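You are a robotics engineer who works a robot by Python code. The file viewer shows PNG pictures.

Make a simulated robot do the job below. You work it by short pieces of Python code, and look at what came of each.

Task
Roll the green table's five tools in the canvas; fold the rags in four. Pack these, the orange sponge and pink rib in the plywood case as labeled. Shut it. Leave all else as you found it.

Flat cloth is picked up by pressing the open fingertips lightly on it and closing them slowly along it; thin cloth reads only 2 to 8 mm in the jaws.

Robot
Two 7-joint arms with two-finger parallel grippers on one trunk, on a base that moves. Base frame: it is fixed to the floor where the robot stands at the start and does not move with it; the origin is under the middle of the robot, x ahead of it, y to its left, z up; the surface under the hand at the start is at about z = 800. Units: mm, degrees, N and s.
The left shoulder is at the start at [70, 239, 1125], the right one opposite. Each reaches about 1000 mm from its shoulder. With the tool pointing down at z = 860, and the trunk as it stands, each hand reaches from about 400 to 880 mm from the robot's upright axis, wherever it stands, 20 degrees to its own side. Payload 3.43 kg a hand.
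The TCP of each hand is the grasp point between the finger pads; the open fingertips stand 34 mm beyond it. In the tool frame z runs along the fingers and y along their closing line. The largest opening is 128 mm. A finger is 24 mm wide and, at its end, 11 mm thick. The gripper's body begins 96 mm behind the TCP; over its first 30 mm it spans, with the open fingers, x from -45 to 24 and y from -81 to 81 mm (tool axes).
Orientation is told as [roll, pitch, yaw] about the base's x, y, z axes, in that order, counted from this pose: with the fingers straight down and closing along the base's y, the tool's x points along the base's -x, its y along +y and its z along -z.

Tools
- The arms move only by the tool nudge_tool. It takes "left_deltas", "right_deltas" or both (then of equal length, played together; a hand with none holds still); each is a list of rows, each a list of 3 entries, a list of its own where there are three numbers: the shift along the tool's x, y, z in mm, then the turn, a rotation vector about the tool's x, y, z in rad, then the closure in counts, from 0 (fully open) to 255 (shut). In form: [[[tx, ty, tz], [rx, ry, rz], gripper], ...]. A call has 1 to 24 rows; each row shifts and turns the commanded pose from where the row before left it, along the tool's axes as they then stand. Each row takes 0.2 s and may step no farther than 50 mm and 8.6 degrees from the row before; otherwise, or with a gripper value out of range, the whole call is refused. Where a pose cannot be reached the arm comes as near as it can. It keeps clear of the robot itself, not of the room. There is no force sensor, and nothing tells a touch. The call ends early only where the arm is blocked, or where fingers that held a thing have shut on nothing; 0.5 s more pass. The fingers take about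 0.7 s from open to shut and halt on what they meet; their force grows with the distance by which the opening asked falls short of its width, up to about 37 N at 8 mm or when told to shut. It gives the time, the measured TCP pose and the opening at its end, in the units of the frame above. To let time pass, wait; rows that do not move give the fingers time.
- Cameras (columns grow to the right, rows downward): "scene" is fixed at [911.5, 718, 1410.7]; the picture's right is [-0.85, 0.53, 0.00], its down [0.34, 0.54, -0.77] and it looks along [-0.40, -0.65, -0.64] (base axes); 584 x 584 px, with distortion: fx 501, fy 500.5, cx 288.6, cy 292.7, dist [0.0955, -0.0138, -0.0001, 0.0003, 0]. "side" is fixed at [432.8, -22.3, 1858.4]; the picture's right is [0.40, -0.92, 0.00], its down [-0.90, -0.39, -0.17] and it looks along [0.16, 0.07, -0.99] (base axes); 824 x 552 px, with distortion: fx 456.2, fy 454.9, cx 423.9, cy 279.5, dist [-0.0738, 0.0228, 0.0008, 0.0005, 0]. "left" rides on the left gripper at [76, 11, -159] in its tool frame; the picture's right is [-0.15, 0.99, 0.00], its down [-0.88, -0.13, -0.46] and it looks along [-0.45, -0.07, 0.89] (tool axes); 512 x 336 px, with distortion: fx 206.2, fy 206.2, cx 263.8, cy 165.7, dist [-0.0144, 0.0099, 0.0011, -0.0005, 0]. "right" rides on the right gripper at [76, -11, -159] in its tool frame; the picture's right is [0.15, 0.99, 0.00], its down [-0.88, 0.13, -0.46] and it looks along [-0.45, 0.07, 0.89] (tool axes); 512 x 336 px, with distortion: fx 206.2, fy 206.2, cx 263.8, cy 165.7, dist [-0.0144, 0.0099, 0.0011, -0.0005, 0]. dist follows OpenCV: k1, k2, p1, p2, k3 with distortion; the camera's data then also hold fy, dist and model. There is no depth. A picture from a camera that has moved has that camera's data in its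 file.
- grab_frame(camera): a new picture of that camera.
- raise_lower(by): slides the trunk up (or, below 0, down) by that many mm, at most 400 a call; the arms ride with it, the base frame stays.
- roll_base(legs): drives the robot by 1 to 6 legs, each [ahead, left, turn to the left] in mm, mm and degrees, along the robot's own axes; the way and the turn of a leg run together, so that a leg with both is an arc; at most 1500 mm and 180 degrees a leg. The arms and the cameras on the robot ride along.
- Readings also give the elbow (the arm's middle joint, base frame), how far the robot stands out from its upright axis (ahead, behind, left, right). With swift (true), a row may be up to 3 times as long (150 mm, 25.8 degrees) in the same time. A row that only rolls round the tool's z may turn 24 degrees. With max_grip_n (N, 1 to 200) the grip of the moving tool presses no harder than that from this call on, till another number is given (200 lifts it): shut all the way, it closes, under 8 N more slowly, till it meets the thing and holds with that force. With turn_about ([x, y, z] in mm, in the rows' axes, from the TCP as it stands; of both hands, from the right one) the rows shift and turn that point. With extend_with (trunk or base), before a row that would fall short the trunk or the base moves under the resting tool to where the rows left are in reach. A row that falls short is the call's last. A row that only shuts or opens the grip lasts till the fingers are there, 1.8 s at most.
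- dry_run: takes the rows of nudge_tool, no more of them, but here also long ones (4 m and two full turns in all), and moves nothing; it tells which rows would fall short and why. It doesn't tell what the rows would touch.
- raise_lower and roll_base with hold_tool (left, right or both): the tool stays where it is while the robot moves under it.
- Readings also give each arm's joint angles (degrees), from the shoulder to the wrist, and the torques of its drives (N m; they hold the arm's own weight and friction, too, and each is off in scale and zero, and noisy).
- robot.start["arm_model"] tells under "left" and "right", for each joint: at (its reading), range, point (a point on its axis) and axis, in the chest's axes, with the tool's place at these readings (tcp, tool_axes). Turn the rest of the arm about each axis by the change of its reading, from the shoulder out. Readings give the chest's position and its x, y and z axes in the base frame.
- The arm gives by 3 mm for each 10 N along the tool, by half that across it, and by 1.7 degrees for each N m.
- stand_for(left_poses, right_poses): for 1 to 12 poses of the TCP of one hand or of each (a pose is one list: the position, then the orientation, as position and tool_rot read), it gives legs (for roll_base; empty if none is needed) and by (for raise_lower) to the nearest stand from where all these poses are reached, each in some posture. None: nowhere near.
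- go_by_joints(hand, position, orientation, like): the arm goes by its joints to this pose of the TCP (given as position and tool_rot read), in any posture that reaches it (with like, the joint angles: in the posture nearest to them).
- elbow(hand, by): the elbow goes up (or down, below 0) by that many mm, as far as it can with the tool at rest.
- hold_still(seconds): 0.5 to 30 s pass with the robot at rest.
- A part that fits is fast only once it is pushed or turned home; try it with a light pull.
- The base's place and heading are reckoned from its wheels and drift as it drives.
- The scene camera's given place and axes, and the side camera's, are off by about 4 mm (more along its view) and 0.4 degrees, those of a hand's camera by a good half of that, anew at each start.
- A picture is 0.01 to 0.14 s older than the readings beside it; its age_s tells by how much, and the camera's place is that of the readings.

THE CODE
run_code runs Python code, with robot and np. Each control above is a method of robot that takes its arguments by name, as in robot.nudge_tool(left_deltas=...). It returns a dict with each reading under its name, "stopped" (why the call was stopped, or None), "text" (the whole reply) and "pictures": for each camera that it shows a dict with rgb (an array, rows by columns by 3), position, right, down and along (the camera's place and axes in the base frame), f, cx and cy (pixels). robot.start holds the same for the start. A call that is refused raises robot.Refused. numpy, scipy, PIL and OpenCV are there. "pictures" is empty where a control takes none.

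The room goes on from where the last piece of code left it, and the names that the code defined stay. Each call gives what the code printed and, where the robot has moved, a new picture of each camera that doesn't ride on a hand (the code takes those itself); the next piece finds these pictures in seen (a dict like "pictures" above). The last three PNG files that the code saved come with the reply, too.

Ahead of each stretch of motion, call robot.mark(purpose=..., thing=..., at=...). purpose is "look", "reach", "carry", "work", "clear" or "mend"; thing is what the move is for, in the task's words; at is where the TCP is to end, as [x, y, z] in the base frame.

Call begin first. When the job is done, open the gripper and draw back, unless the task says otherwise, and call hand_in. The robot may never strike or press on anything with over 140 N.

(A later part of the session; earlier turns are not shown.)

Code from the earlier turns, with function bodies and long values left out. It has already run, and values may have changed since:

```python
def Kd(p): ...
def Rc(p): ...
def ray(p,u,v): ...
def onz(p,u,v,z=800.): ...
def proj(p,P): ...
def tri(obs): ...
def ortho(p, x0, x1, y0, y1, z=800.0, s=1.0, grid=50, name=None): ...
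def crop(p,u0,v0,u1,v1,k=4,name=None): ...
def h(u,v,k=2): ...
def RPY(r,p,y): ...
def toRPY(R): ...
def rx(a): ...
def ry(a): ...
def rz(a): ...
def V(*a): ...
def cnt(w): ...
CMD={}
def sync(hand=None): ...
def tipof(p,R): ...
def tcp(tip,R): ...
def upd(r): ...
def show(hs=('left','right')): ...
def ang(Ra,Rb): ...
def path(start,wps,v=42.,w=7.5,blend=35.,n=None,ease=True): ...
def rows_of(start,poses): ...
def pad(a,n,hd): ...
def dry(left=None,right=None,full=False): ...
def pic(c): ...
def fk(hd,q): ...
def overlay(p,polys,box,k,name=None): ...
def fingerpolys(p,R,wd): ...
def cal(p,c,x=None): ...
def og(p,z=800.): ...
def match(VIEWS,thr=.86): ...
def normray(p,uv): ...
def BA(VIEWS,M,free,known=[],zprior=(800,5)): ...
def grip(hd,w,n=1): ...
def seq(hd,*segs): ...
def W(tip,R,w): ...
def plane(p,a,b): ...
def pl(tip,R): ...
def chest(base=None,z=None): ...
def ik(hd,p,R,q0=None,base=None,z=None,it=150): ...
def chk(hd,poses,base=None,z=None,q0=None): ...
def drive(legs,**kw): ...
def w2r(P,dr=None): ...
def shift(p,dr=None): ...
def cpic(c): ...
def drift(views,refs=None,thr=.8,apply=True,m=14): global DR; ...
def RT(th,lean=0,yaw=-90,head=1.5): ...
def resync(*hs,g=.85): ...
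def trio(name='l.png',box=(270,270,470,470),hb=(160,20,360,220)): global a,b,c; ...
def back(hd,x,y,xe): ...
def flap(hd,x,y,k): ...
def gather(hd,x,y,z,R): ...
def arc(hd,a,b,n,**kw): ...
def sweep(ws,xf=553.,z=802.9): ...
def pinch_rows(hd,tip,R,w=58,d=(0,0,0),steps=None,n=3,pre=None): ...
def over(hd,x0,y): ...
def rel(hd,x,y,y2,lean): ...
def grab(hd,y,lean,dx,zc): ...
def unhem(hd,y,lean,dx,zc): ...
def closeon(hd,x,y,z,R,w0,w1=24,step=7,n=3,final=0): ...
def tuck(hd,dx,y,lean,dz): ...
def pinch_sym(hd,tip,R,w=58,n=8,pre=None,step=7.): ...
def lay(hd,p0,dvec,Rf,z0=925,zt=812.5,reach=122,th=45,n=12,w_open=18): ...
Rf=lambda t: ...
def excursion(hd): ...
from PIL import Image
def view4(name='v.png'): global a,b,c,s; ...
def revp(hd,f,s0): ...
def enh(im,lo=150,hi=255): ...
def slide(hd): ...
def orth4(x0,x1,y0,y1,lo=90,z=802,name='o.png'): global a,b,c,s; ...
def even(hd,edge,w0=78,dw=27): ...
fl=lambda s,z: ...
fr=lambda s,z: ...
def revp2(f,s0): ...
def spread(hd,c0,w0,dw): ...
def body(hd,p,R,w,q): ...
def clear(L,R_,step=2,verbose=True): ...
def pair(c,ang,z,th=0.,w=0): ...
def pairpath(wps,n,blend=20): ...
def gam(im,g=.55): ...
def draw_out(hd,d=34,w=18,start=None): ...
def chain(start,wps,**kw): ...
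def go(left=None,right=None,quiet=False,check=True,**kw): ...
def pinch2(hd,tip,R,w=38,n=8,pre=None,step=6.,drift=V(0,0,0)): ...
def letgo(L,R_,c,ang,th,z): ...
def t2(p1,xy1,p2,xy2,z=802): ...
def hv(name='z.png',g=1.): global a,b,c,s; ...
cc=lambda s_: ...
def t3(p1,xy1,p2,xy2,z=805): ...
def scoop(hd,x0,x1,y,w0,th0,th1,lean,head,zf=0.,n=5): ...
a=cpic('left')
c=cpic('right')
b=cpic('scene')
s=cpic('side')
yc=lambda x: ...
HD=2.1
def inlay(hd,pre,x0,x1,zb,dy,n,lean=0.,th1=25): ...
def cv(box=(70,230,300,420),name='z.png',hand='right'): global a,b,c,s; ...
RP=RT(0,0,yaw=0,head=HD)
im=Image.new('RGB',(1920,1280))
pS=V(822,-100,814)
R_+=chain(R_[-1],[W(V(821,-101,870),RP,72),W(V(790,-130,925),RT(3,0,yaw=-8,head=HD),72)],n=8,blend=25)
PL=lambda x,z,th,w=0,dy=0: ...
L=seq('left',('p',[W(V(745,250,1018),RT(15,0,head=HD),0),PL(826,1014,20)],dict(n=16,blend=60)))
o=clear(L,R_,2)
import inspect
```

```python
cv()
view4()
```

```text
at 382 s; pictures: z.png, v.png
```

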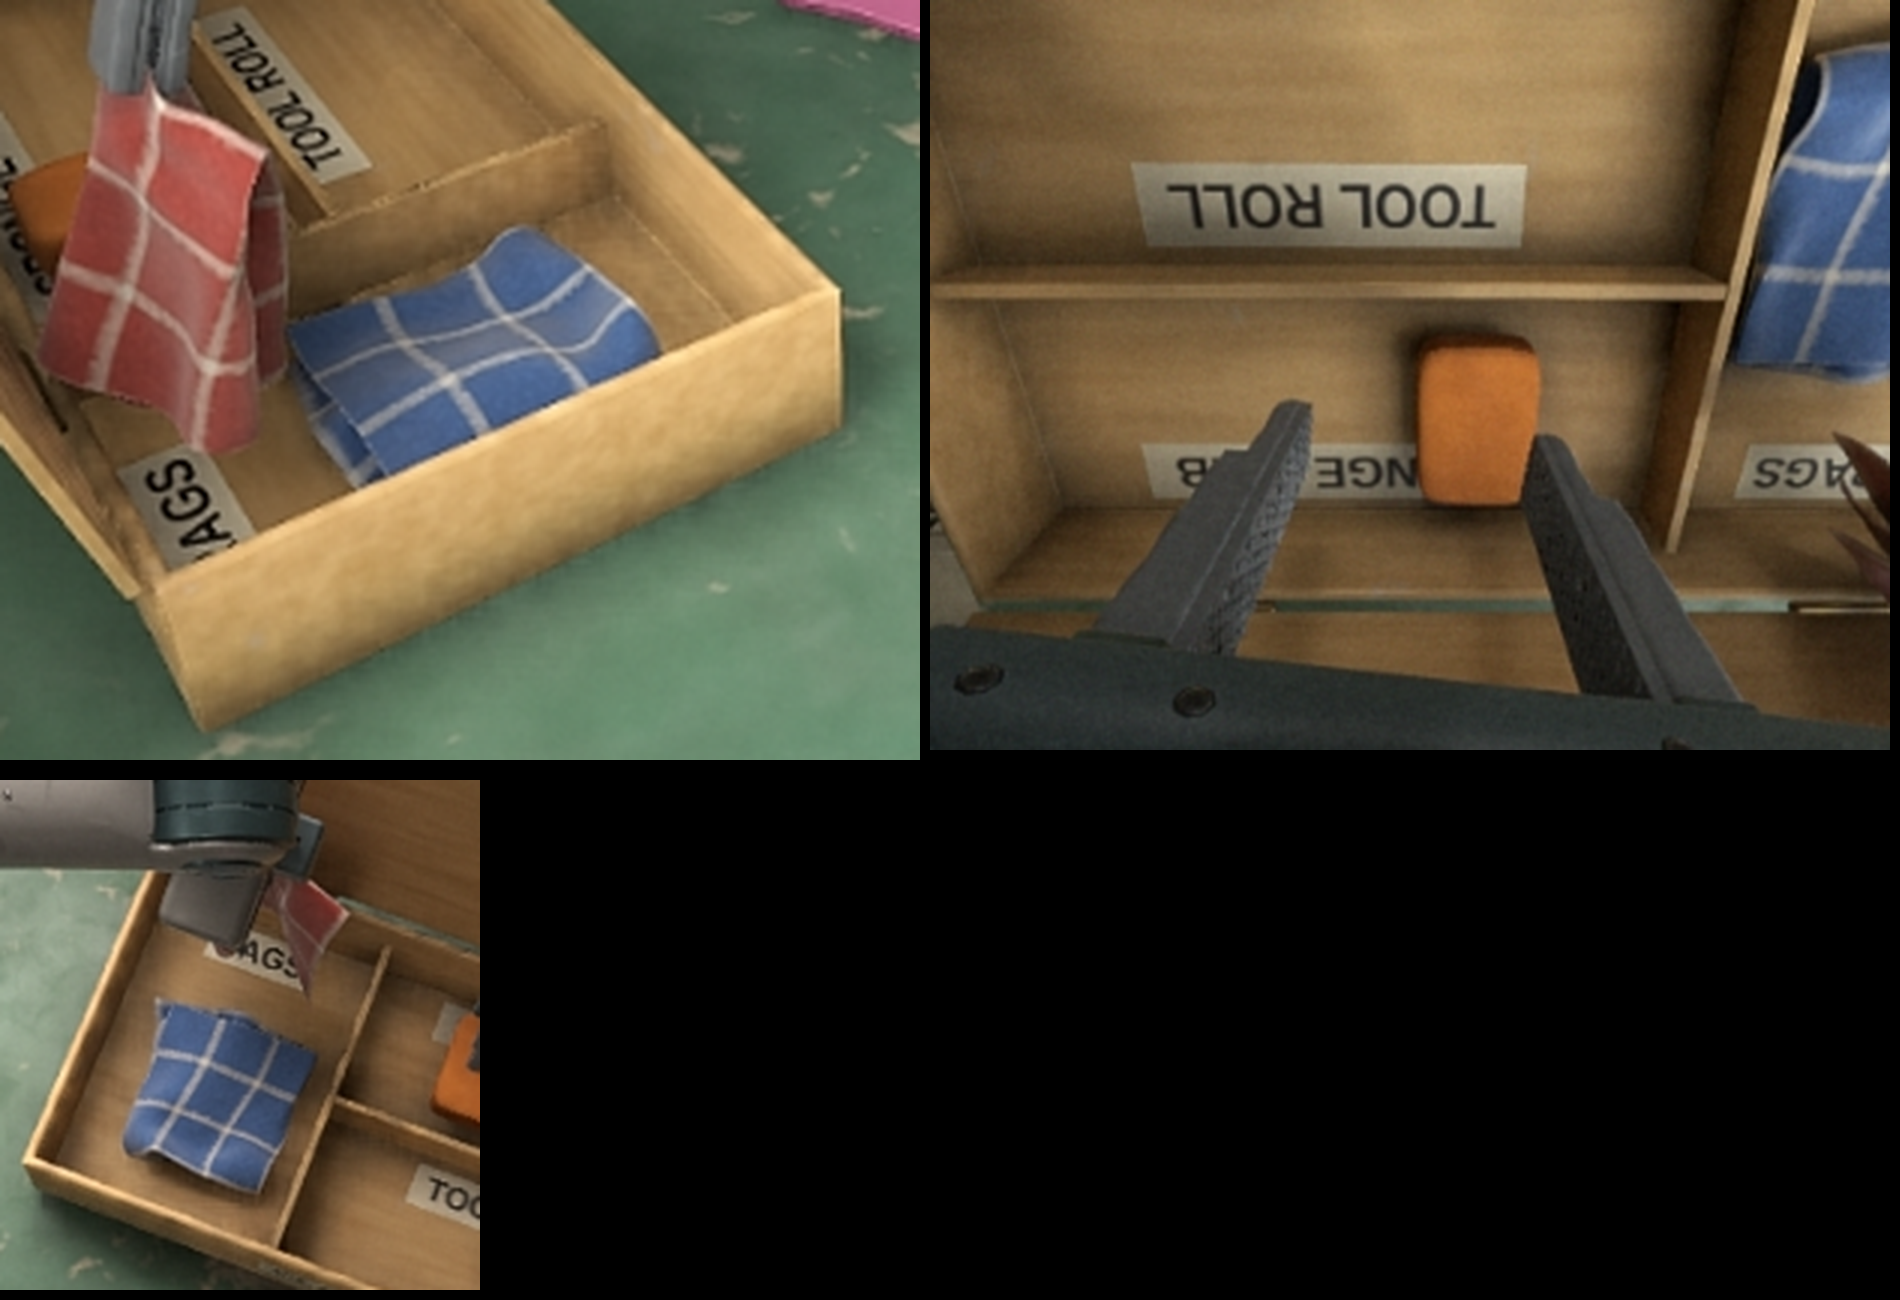

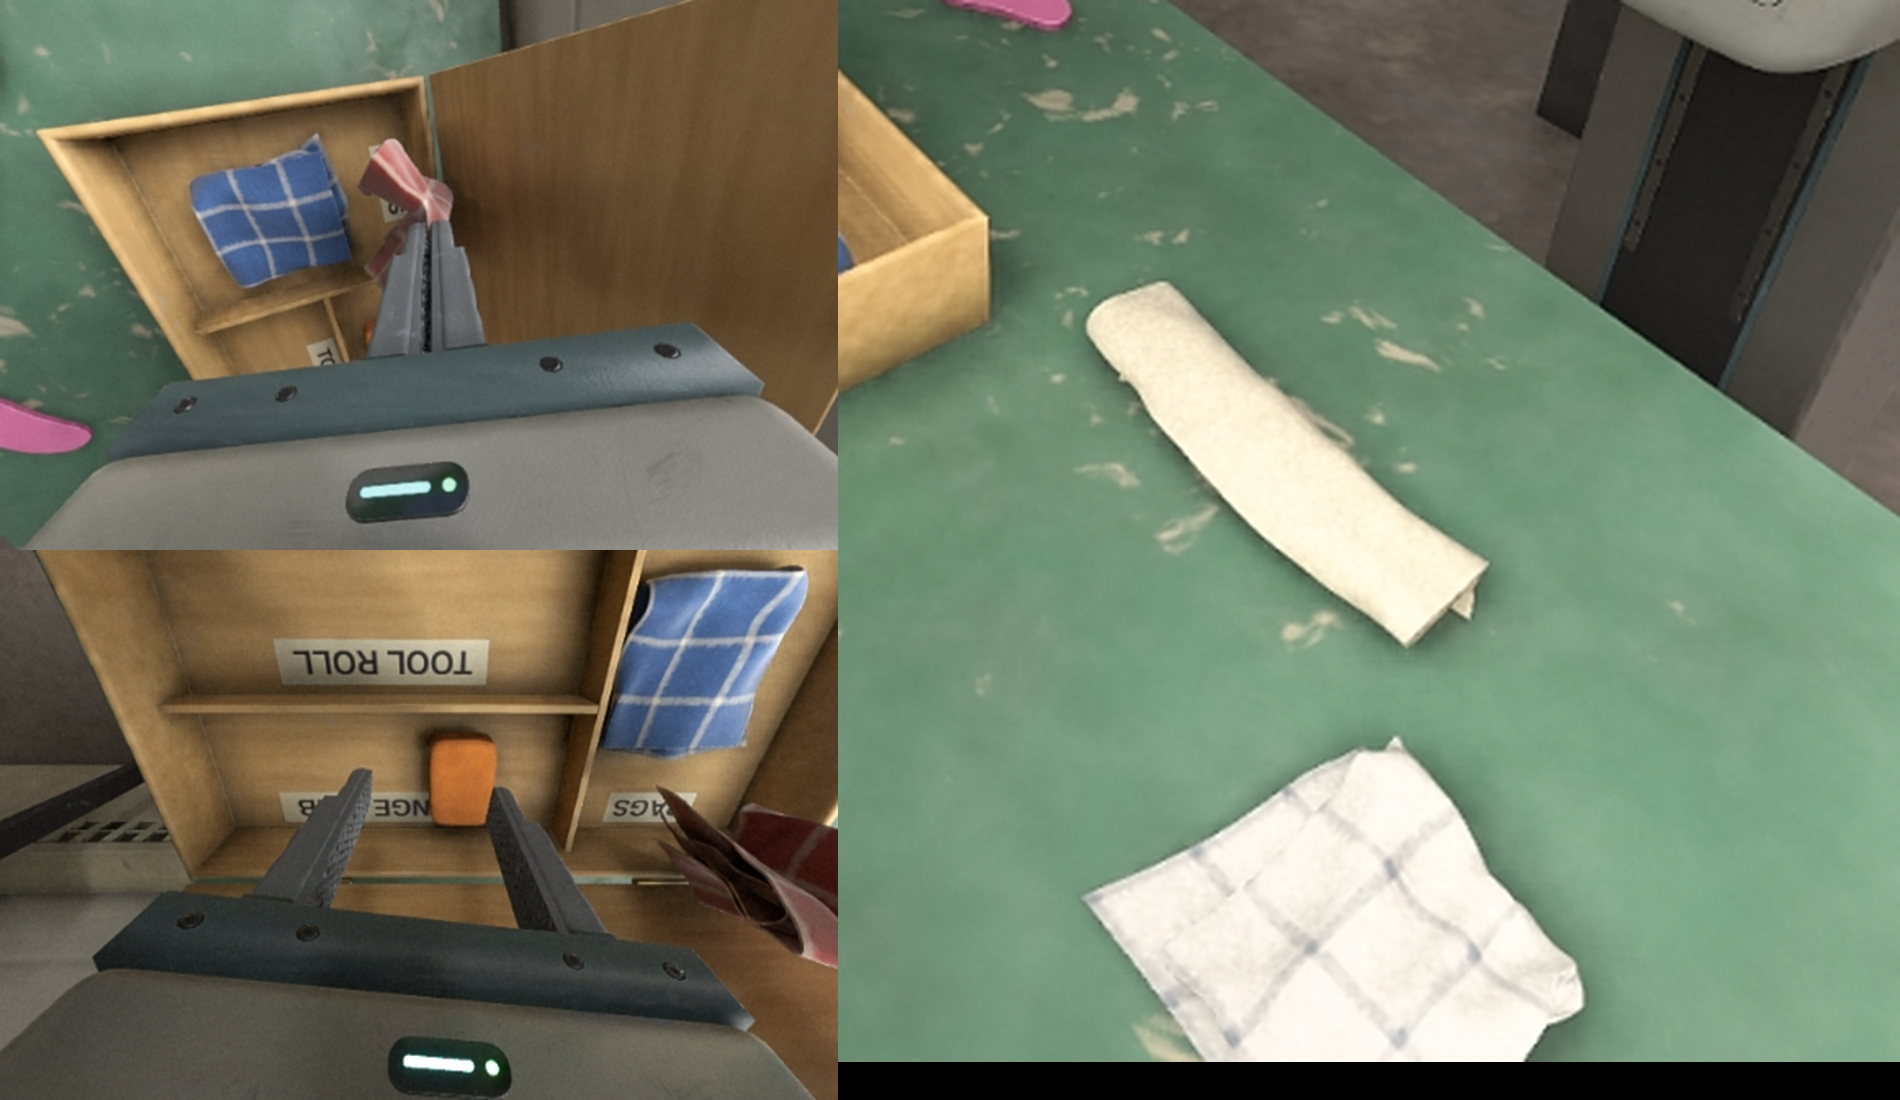

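```python
robot.mark(purpose='carry',thing='red rag',at=[700,94,875])
L=seq('left',('p',[PL(824,960,22,0,1),PL(818,932,24,0,1),PL(795,914,25,0,1),PL(768,897,25,0,1)],dict(n=9,blend=18)))
print(min(clear(L,pad([CMD['right']],len(L),'right'),1)) if True else '')
go(left=L)
cv()
```

```text
[(0, 103, 23, 52, 0.1), (1, 99, 23, 52, 0.1), (2, 97, 25, 52, 0.1), (3, 98, 27, 52, 0.1), (4, 97, 27, 51, 0.1), (5, 97, 29, 51, 0.1), (6, 98, 34, 52, 0.1), (7, 98, 33, 51, 0.1), (8, 98, 33, 51, 0.1), (8, 98, 33, 51, 0.1)]
q [ 108.   -9. -112.   79.   86.  -69.    2.] [ 103.   48. -101.   80.  -83.   87. -143.]
(0, 103, 23, 52, 0.1)
t 383.8 stopped None base [92.5, 267.0, -0.2] chest z 1125.8
  left tcp [753.5  98.2 927.2] rot [25.1, -0.2, -87.7] tip [767.9  98.7 896.4] open 2.2 err [-0.1  2.  -0.6] q [108.0, -8.3, -111.6, 80.4, 85.9, -69.4, 3.2] elb [571.0, 411.0, 1245.0]
at 384 s; pictures: scene, side, z.png
```

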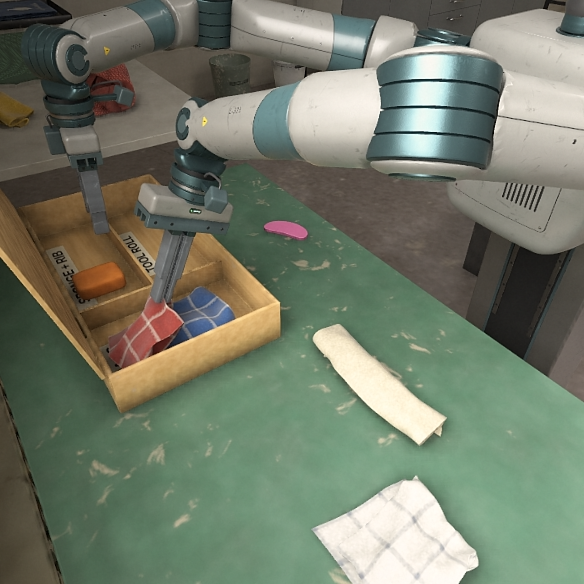

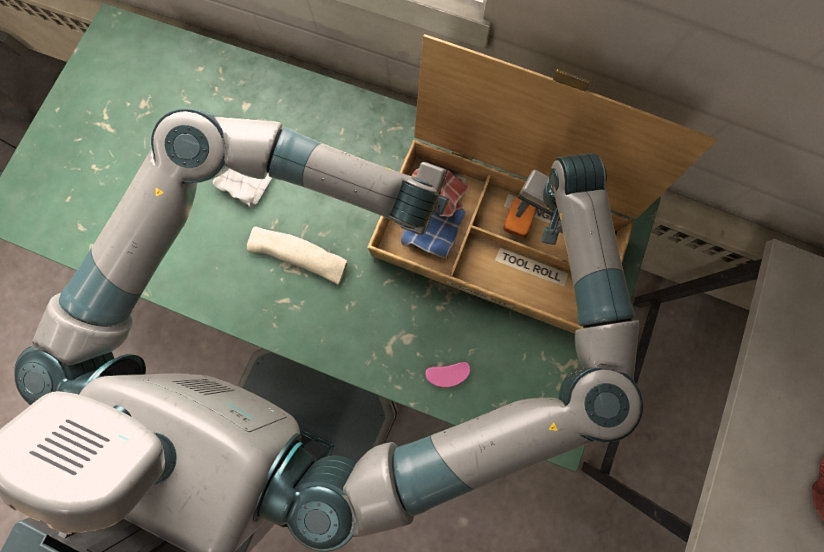

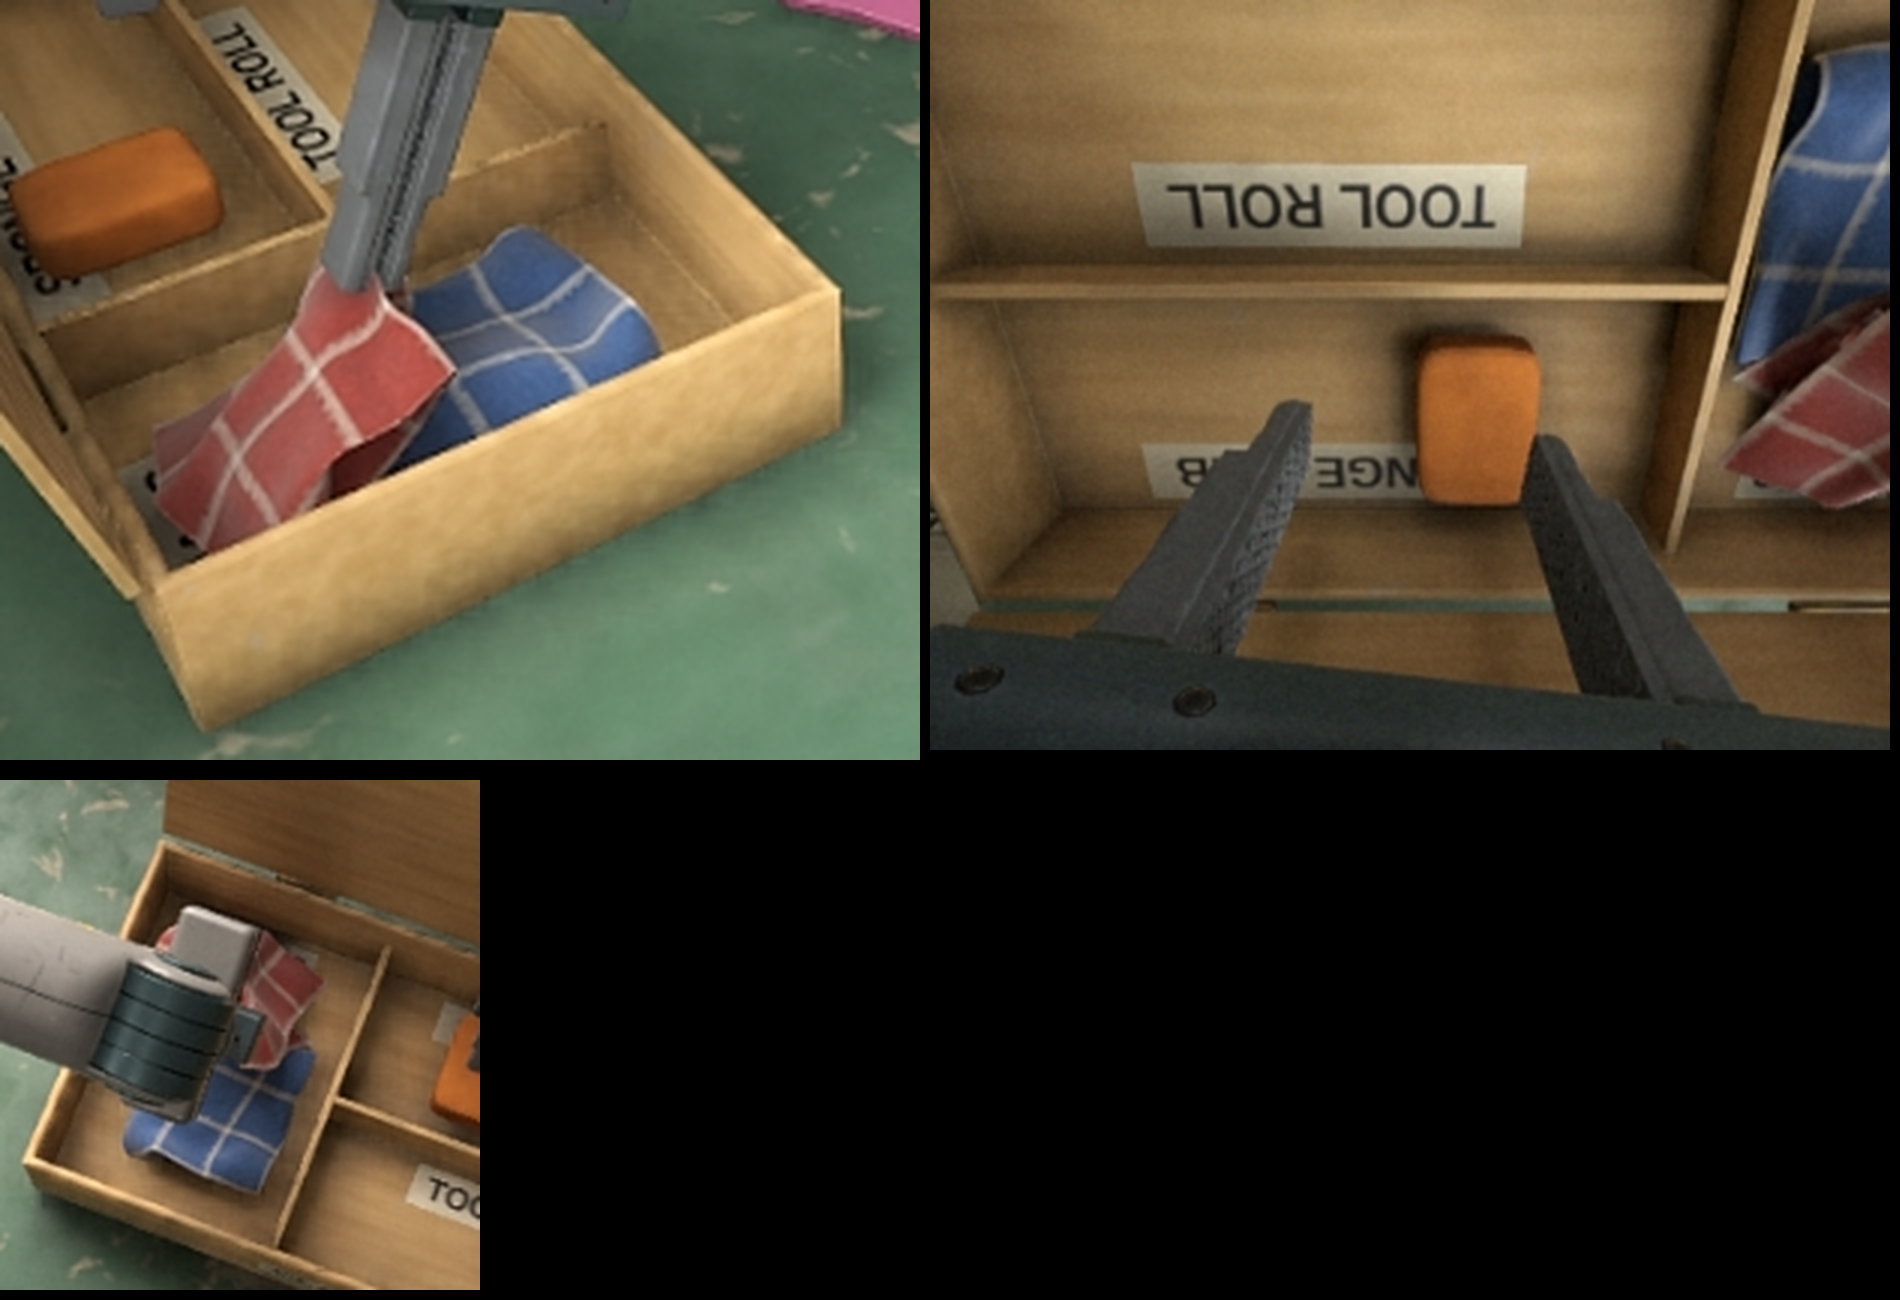

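```python
im=Image.new('RGB',(1900,1000)); im.paste(crop(a,130,40,330,200,5),(0,0)); im.paste(crop(c,340,20,512,200,5),(1020,0)); im.save('z.png')
```

```text
at 384 s; pictures: z.png
```

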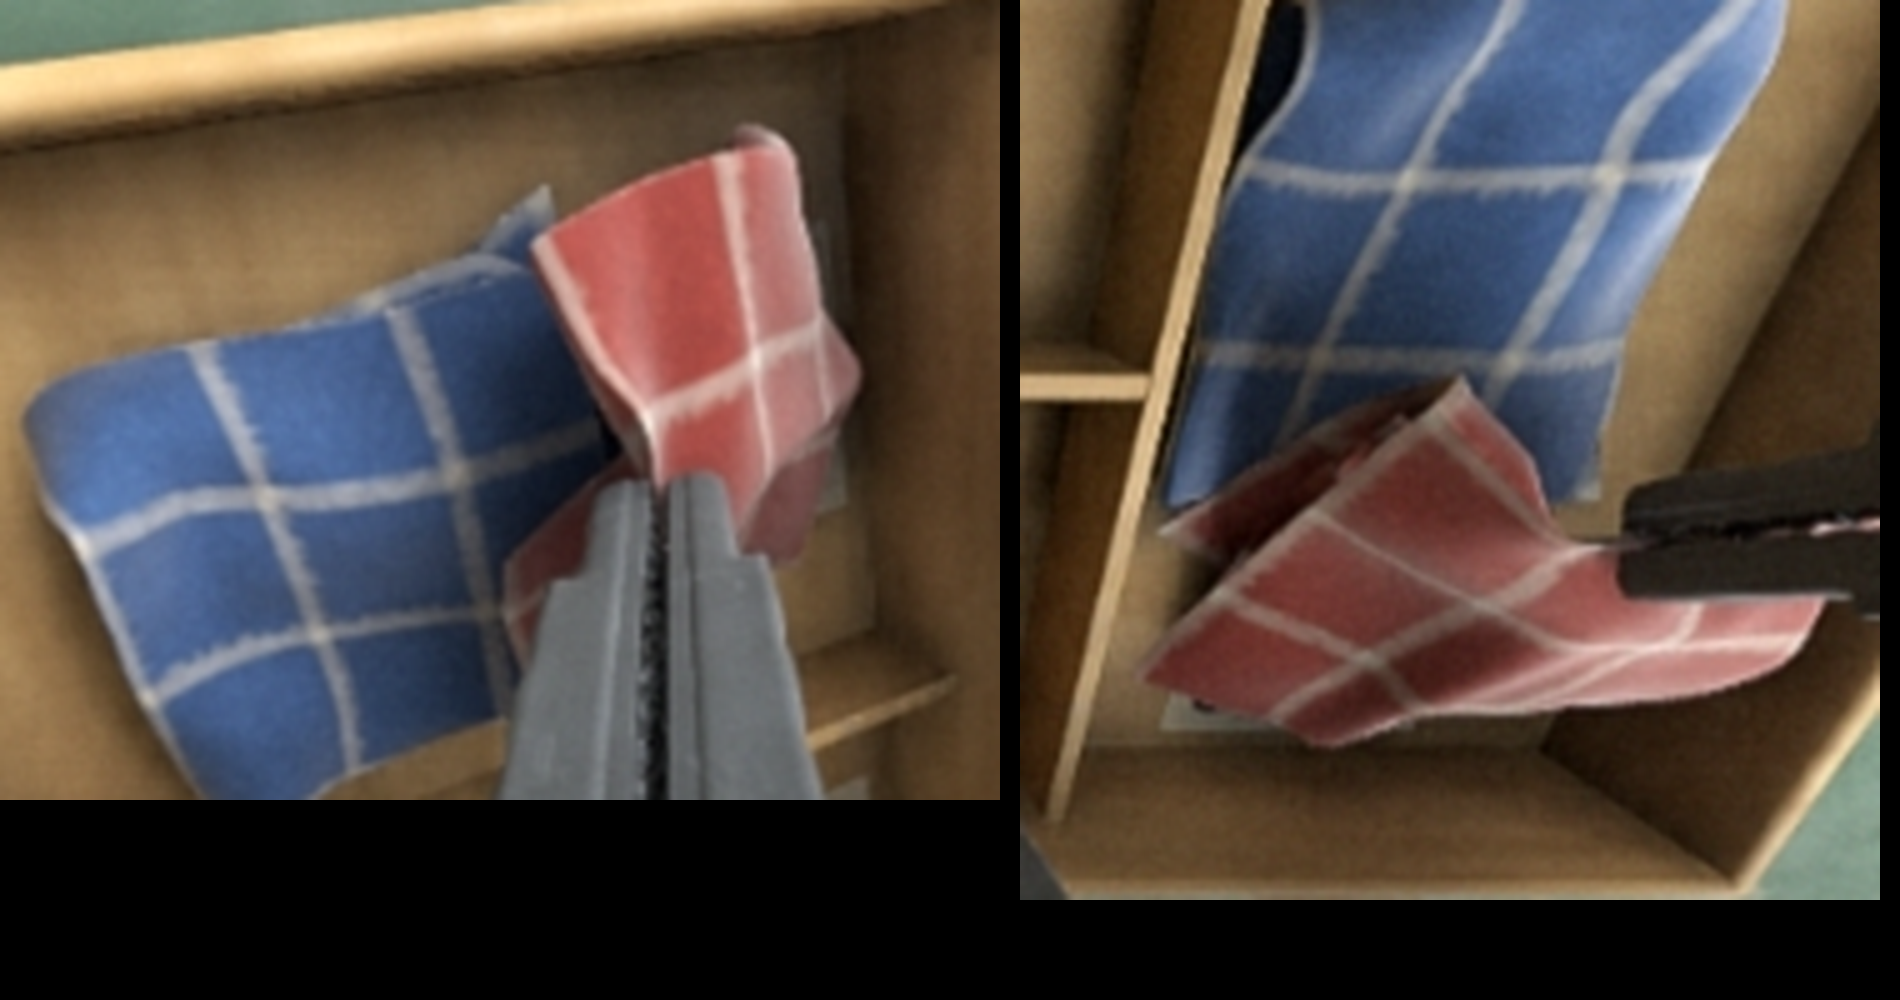

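```python
L=seq('left',('p',[PL(740,882,25,0,1),PL(716,862,25,0,1),PL(702,846,25,0,1)],dict(n=6,blend=14)))
go(left=L)
cv()
im=Image.new('RGB',(1900,1500)); im.paste(crop(a,150,40,350,200,5),(0,0)); im.paste(crop(c,340,0,512,180,5),(1020,0)); im.paste(crop(b,90,260,290,400,4),(0,900)); im.save('z.png')
```

```text
t 385.4 stopped None base [92.5, 267.0, -0.2] chest z 1125.7
  left tcp [688.4  95.6 876.3] rot [24.8, 0.2, -87.7] tip [702.6  96.3 845.4] open 2.2 err [ 0.8  1.8 -0.5] q [106.7, -9.7, -114.1, 91.2, 80.9, -68.8, 16.6] elb [571.0, 401.0, 1233.0]
at 385 s; pictures: scene, side, z.png
```

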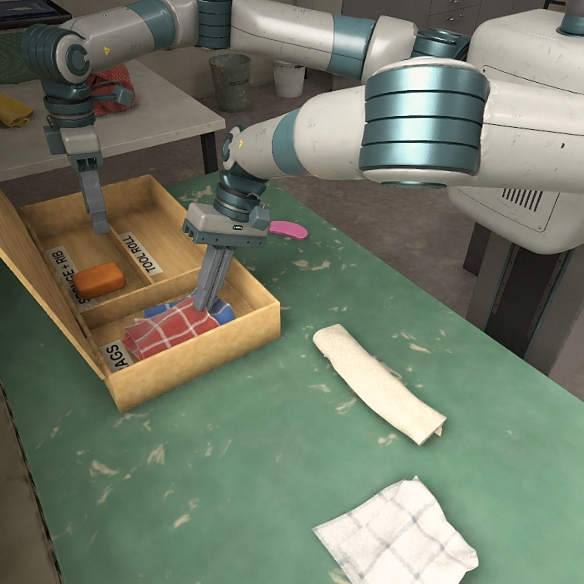

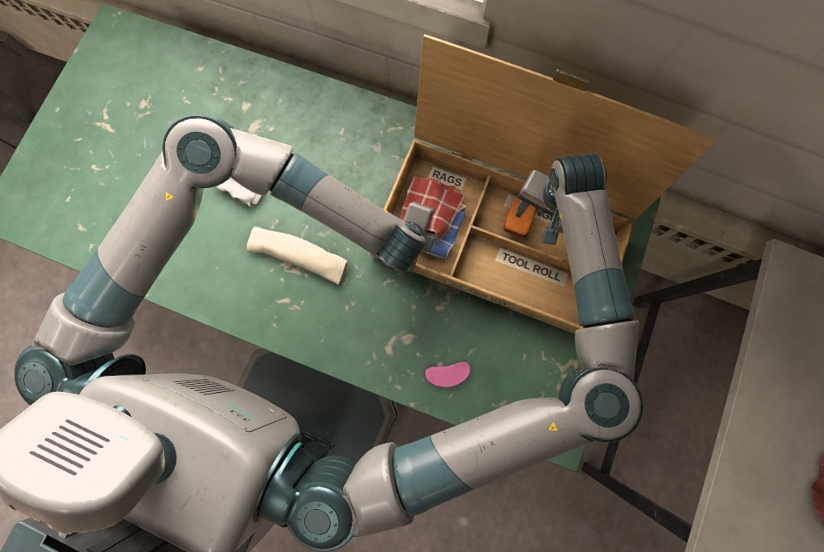

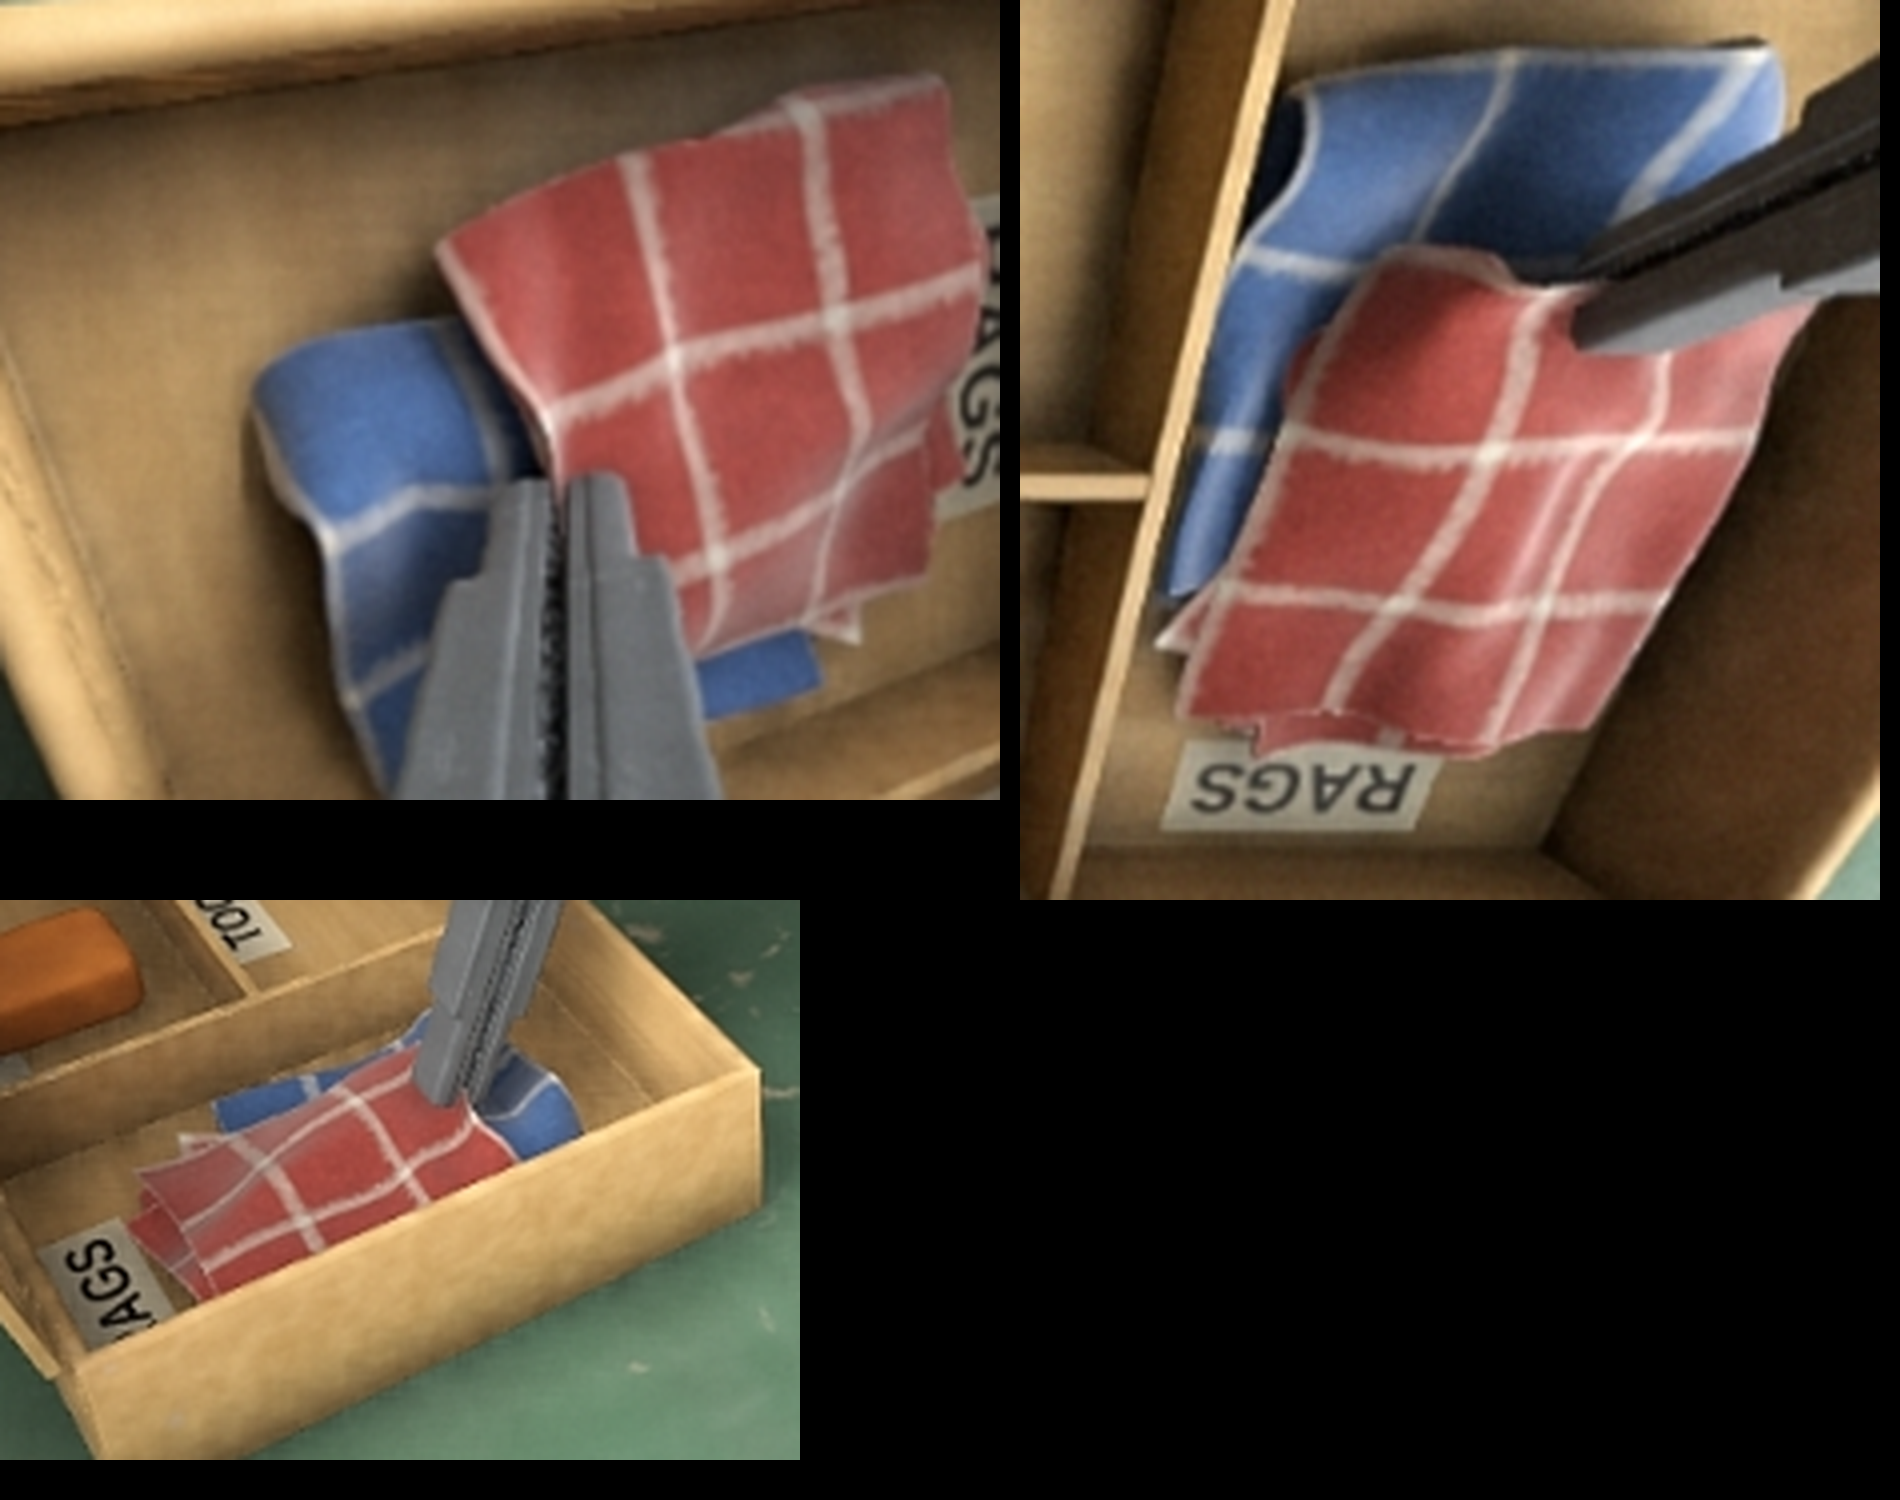

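```python
robot.mark(purpose='carry',thing='red rag',at=[676,95,869])
L=[PL(696,841,25,0,1),PL(691,838,25,0,1),PL(690.4,838,25,0,1)]
go(left=L,quiet=True)
robot.mark(purpose='clear',thing='red rag',at=[660,95,905])
L=[PL(690,839.5,25,15,1),PL(688.6,842,25,16,1),PL(684,853,25,16,1),PL(677,872,24,16,1)]
go(left=L,quiet=True)
robot.mark(purpose='reach',thing='white rag',at=[585,556,890])
L=seq('left',('p',[PL(664,915,22,20,8),W(V(645,230,935),RT(21,0,head=2),28),W(V(612,480,900),RT(20,0,head=1),36),W(V(596,554,862),RT(20,0,head=0),38)],dict(n=15,blend=40)))
go(left=L)
a=cpic('left'); b=cpic('scene'); c=cpic('right'); s=cpic('side')
im=Image.new('RGB',(1900,1500)); im.paste(crop(a,150,20,420,220,4),(0,0)); im.paste(crop(c,340,0,512,180,4),(1100,0)); im.paste(crop(b,90,260,290,400,4),(0,900)); im.paste(crop(b,300,440,500,584,4),(900,900)); im.save('z.png')
```

```text
t 391.9 stopped None base [92.5, 267.0, -0.2] chest z 1126.3
  left tcp [584.2 556.  893.1] rot [20.0, -0.1, -89.9] tip [595.8 556.  861.2] open 39.2 err [-0.2  2.  -0.8] q [115.3, 60.3, -123.2, 139.9, 68.8, -69.9, -7.1] elb [390.0, 862.0, 1211.0]
at 392 s; pictures: scene, side, z.png
```

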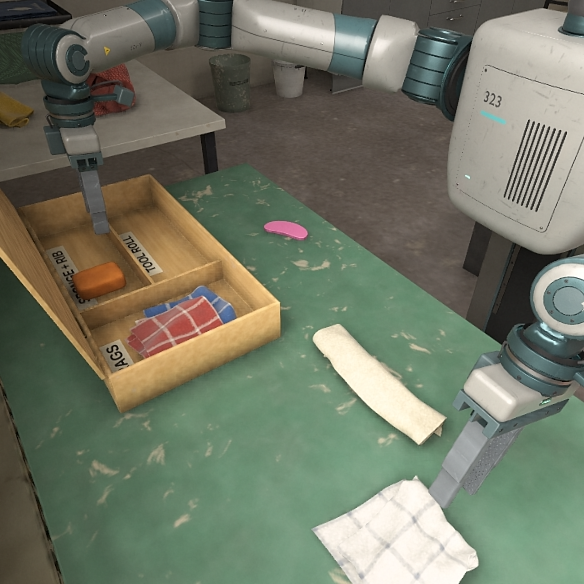

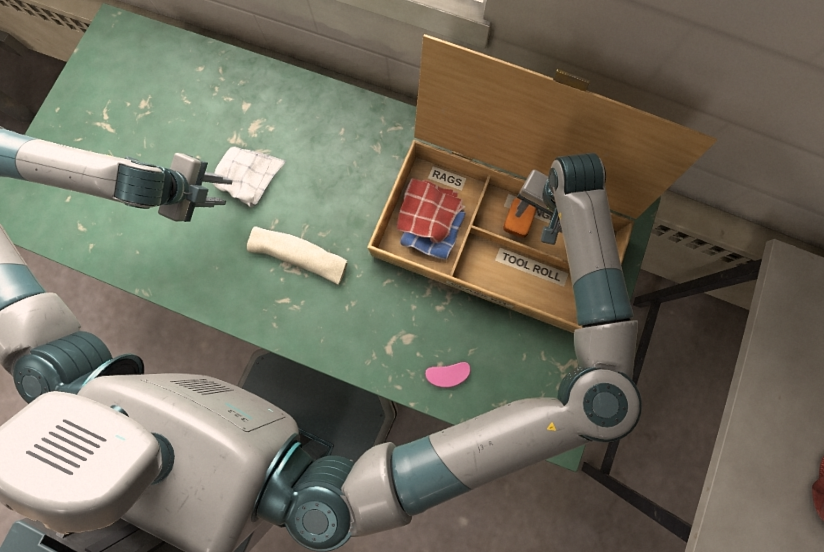

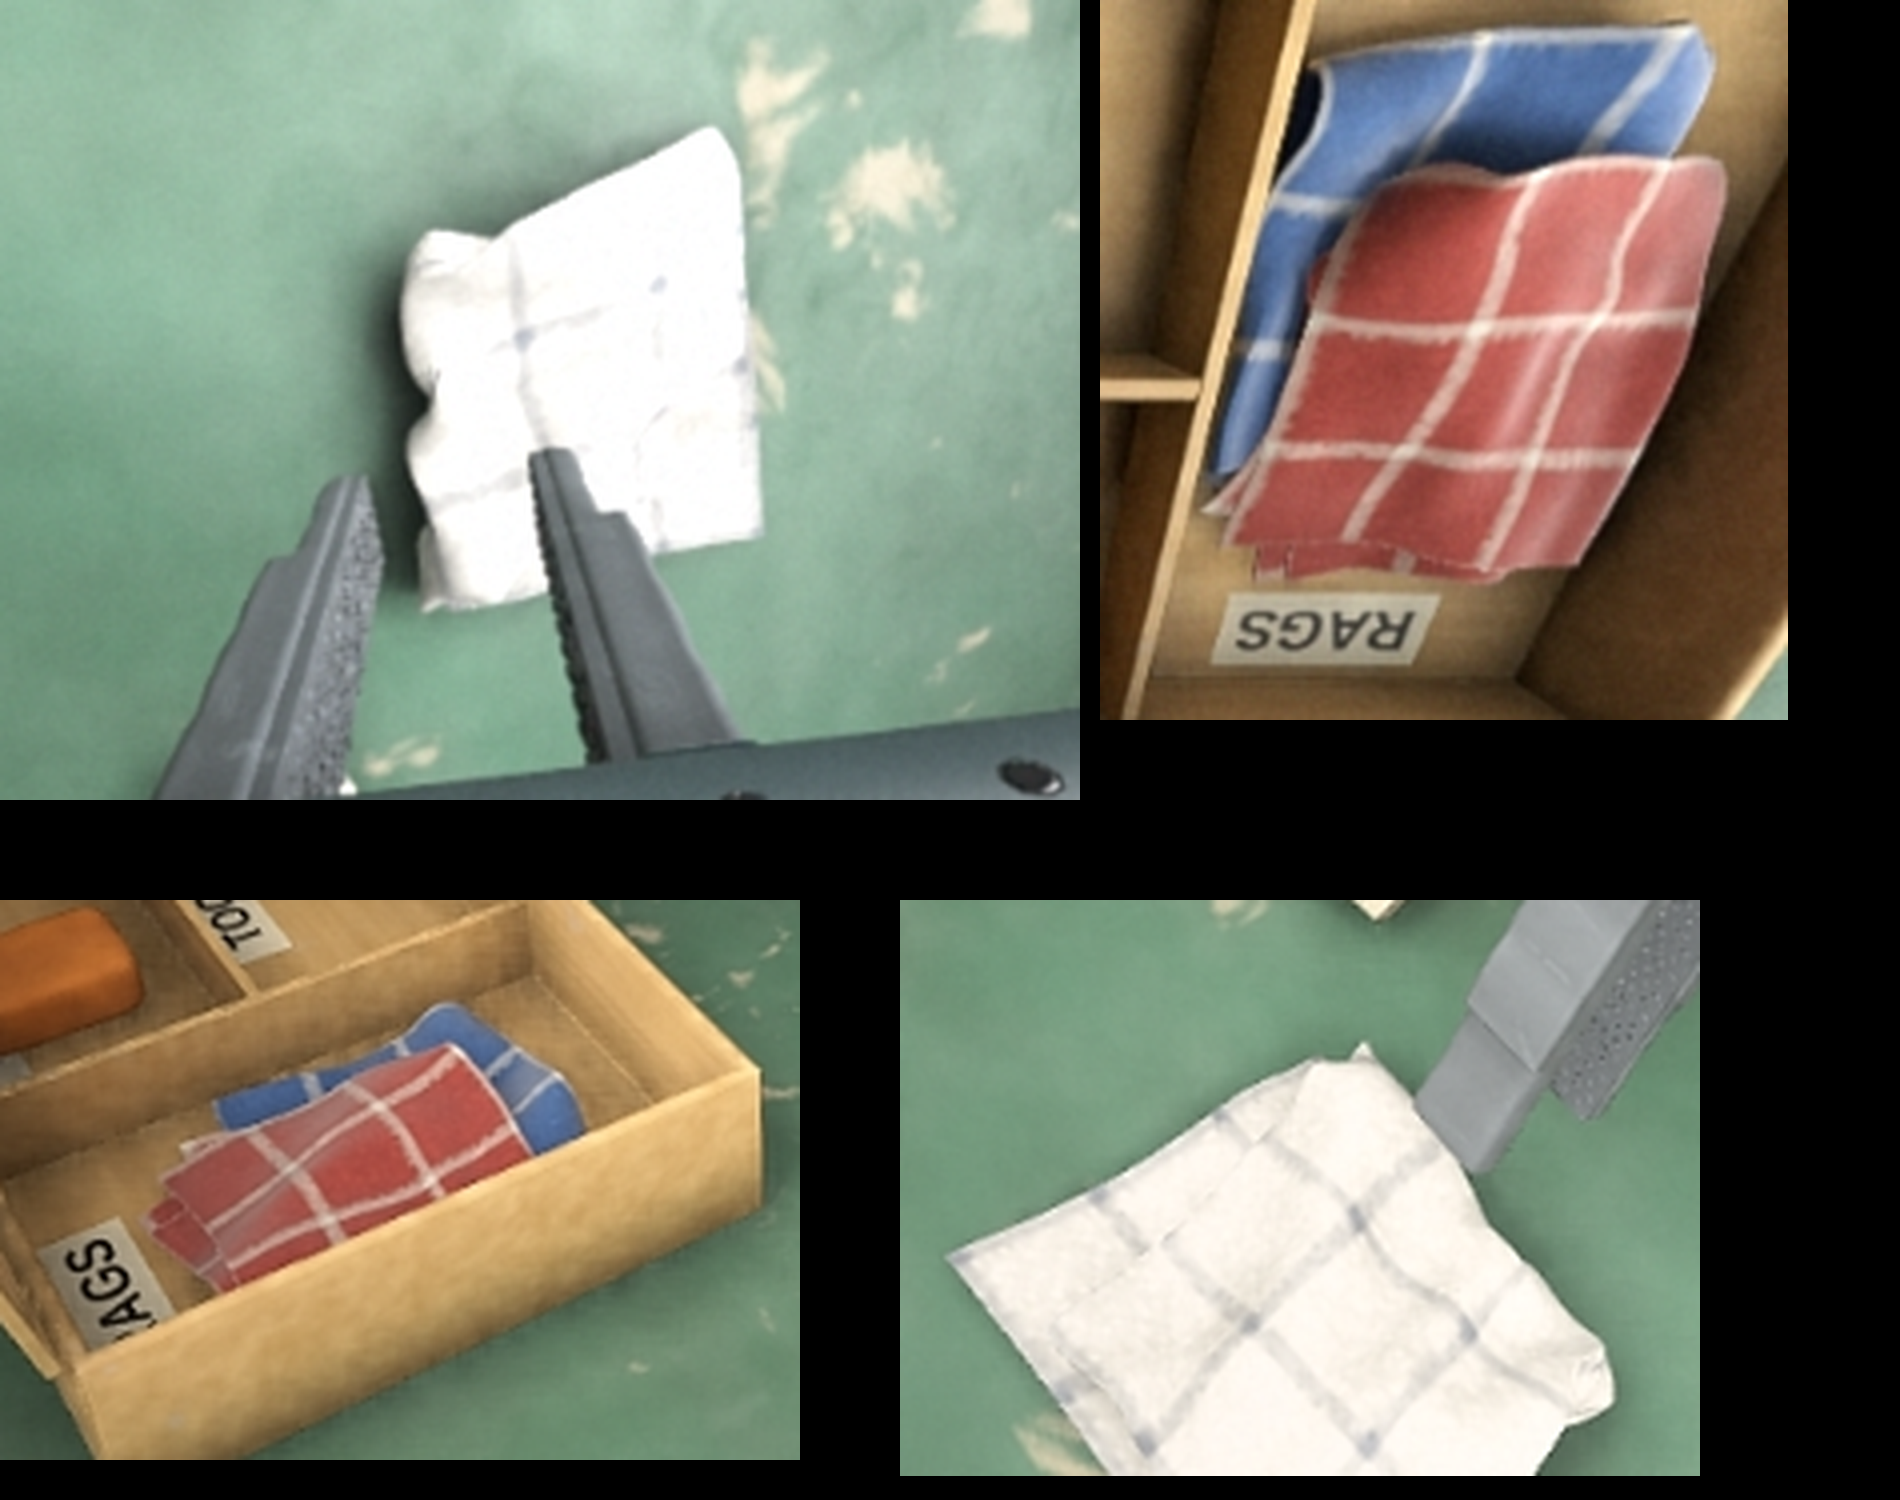

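```python
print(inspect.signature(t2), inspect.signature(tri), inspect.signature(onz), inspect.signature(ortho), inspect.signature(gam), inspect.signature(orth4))
A=lambda x,y:(150+x/4,20+y/4)
B=lambda x,y:(300+(x-900)/4,440+(y-900)/4)
for nm,pa,pb in [('knot near +y',(525,338),(1469,1332)),('knot far +y',(658,285),(1368,1443)),('corner -y near',(425,610),(1363,1044)),('corner far -y',(762,535),(948,1255)),('line at crease -y',(428,505),(1440,1152)),('line at crease +y',(432,380),(1525,1272))]:
    print(nm,t2(a,A(*pa),b,B(*pb),815))
orth4(560,780,450,670,0,815)
```

```text
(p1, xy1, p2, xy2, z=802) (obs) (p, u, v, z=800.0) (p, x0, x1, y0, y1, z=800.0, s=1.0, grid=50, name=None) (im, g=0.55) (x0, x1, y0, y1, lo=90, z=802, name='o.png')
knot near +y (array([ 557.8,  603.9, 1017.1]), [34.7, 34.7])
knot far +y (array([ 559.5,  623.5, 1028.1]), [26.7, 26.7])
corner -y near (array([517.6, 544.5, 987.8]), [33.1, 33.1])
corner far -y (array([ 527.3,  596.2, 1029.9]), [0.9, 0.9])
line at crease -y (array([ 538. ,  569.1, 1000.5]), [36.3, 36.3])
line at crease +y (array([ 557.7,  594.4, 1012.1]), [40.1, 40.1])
at 392 s; pictures: o.png
```

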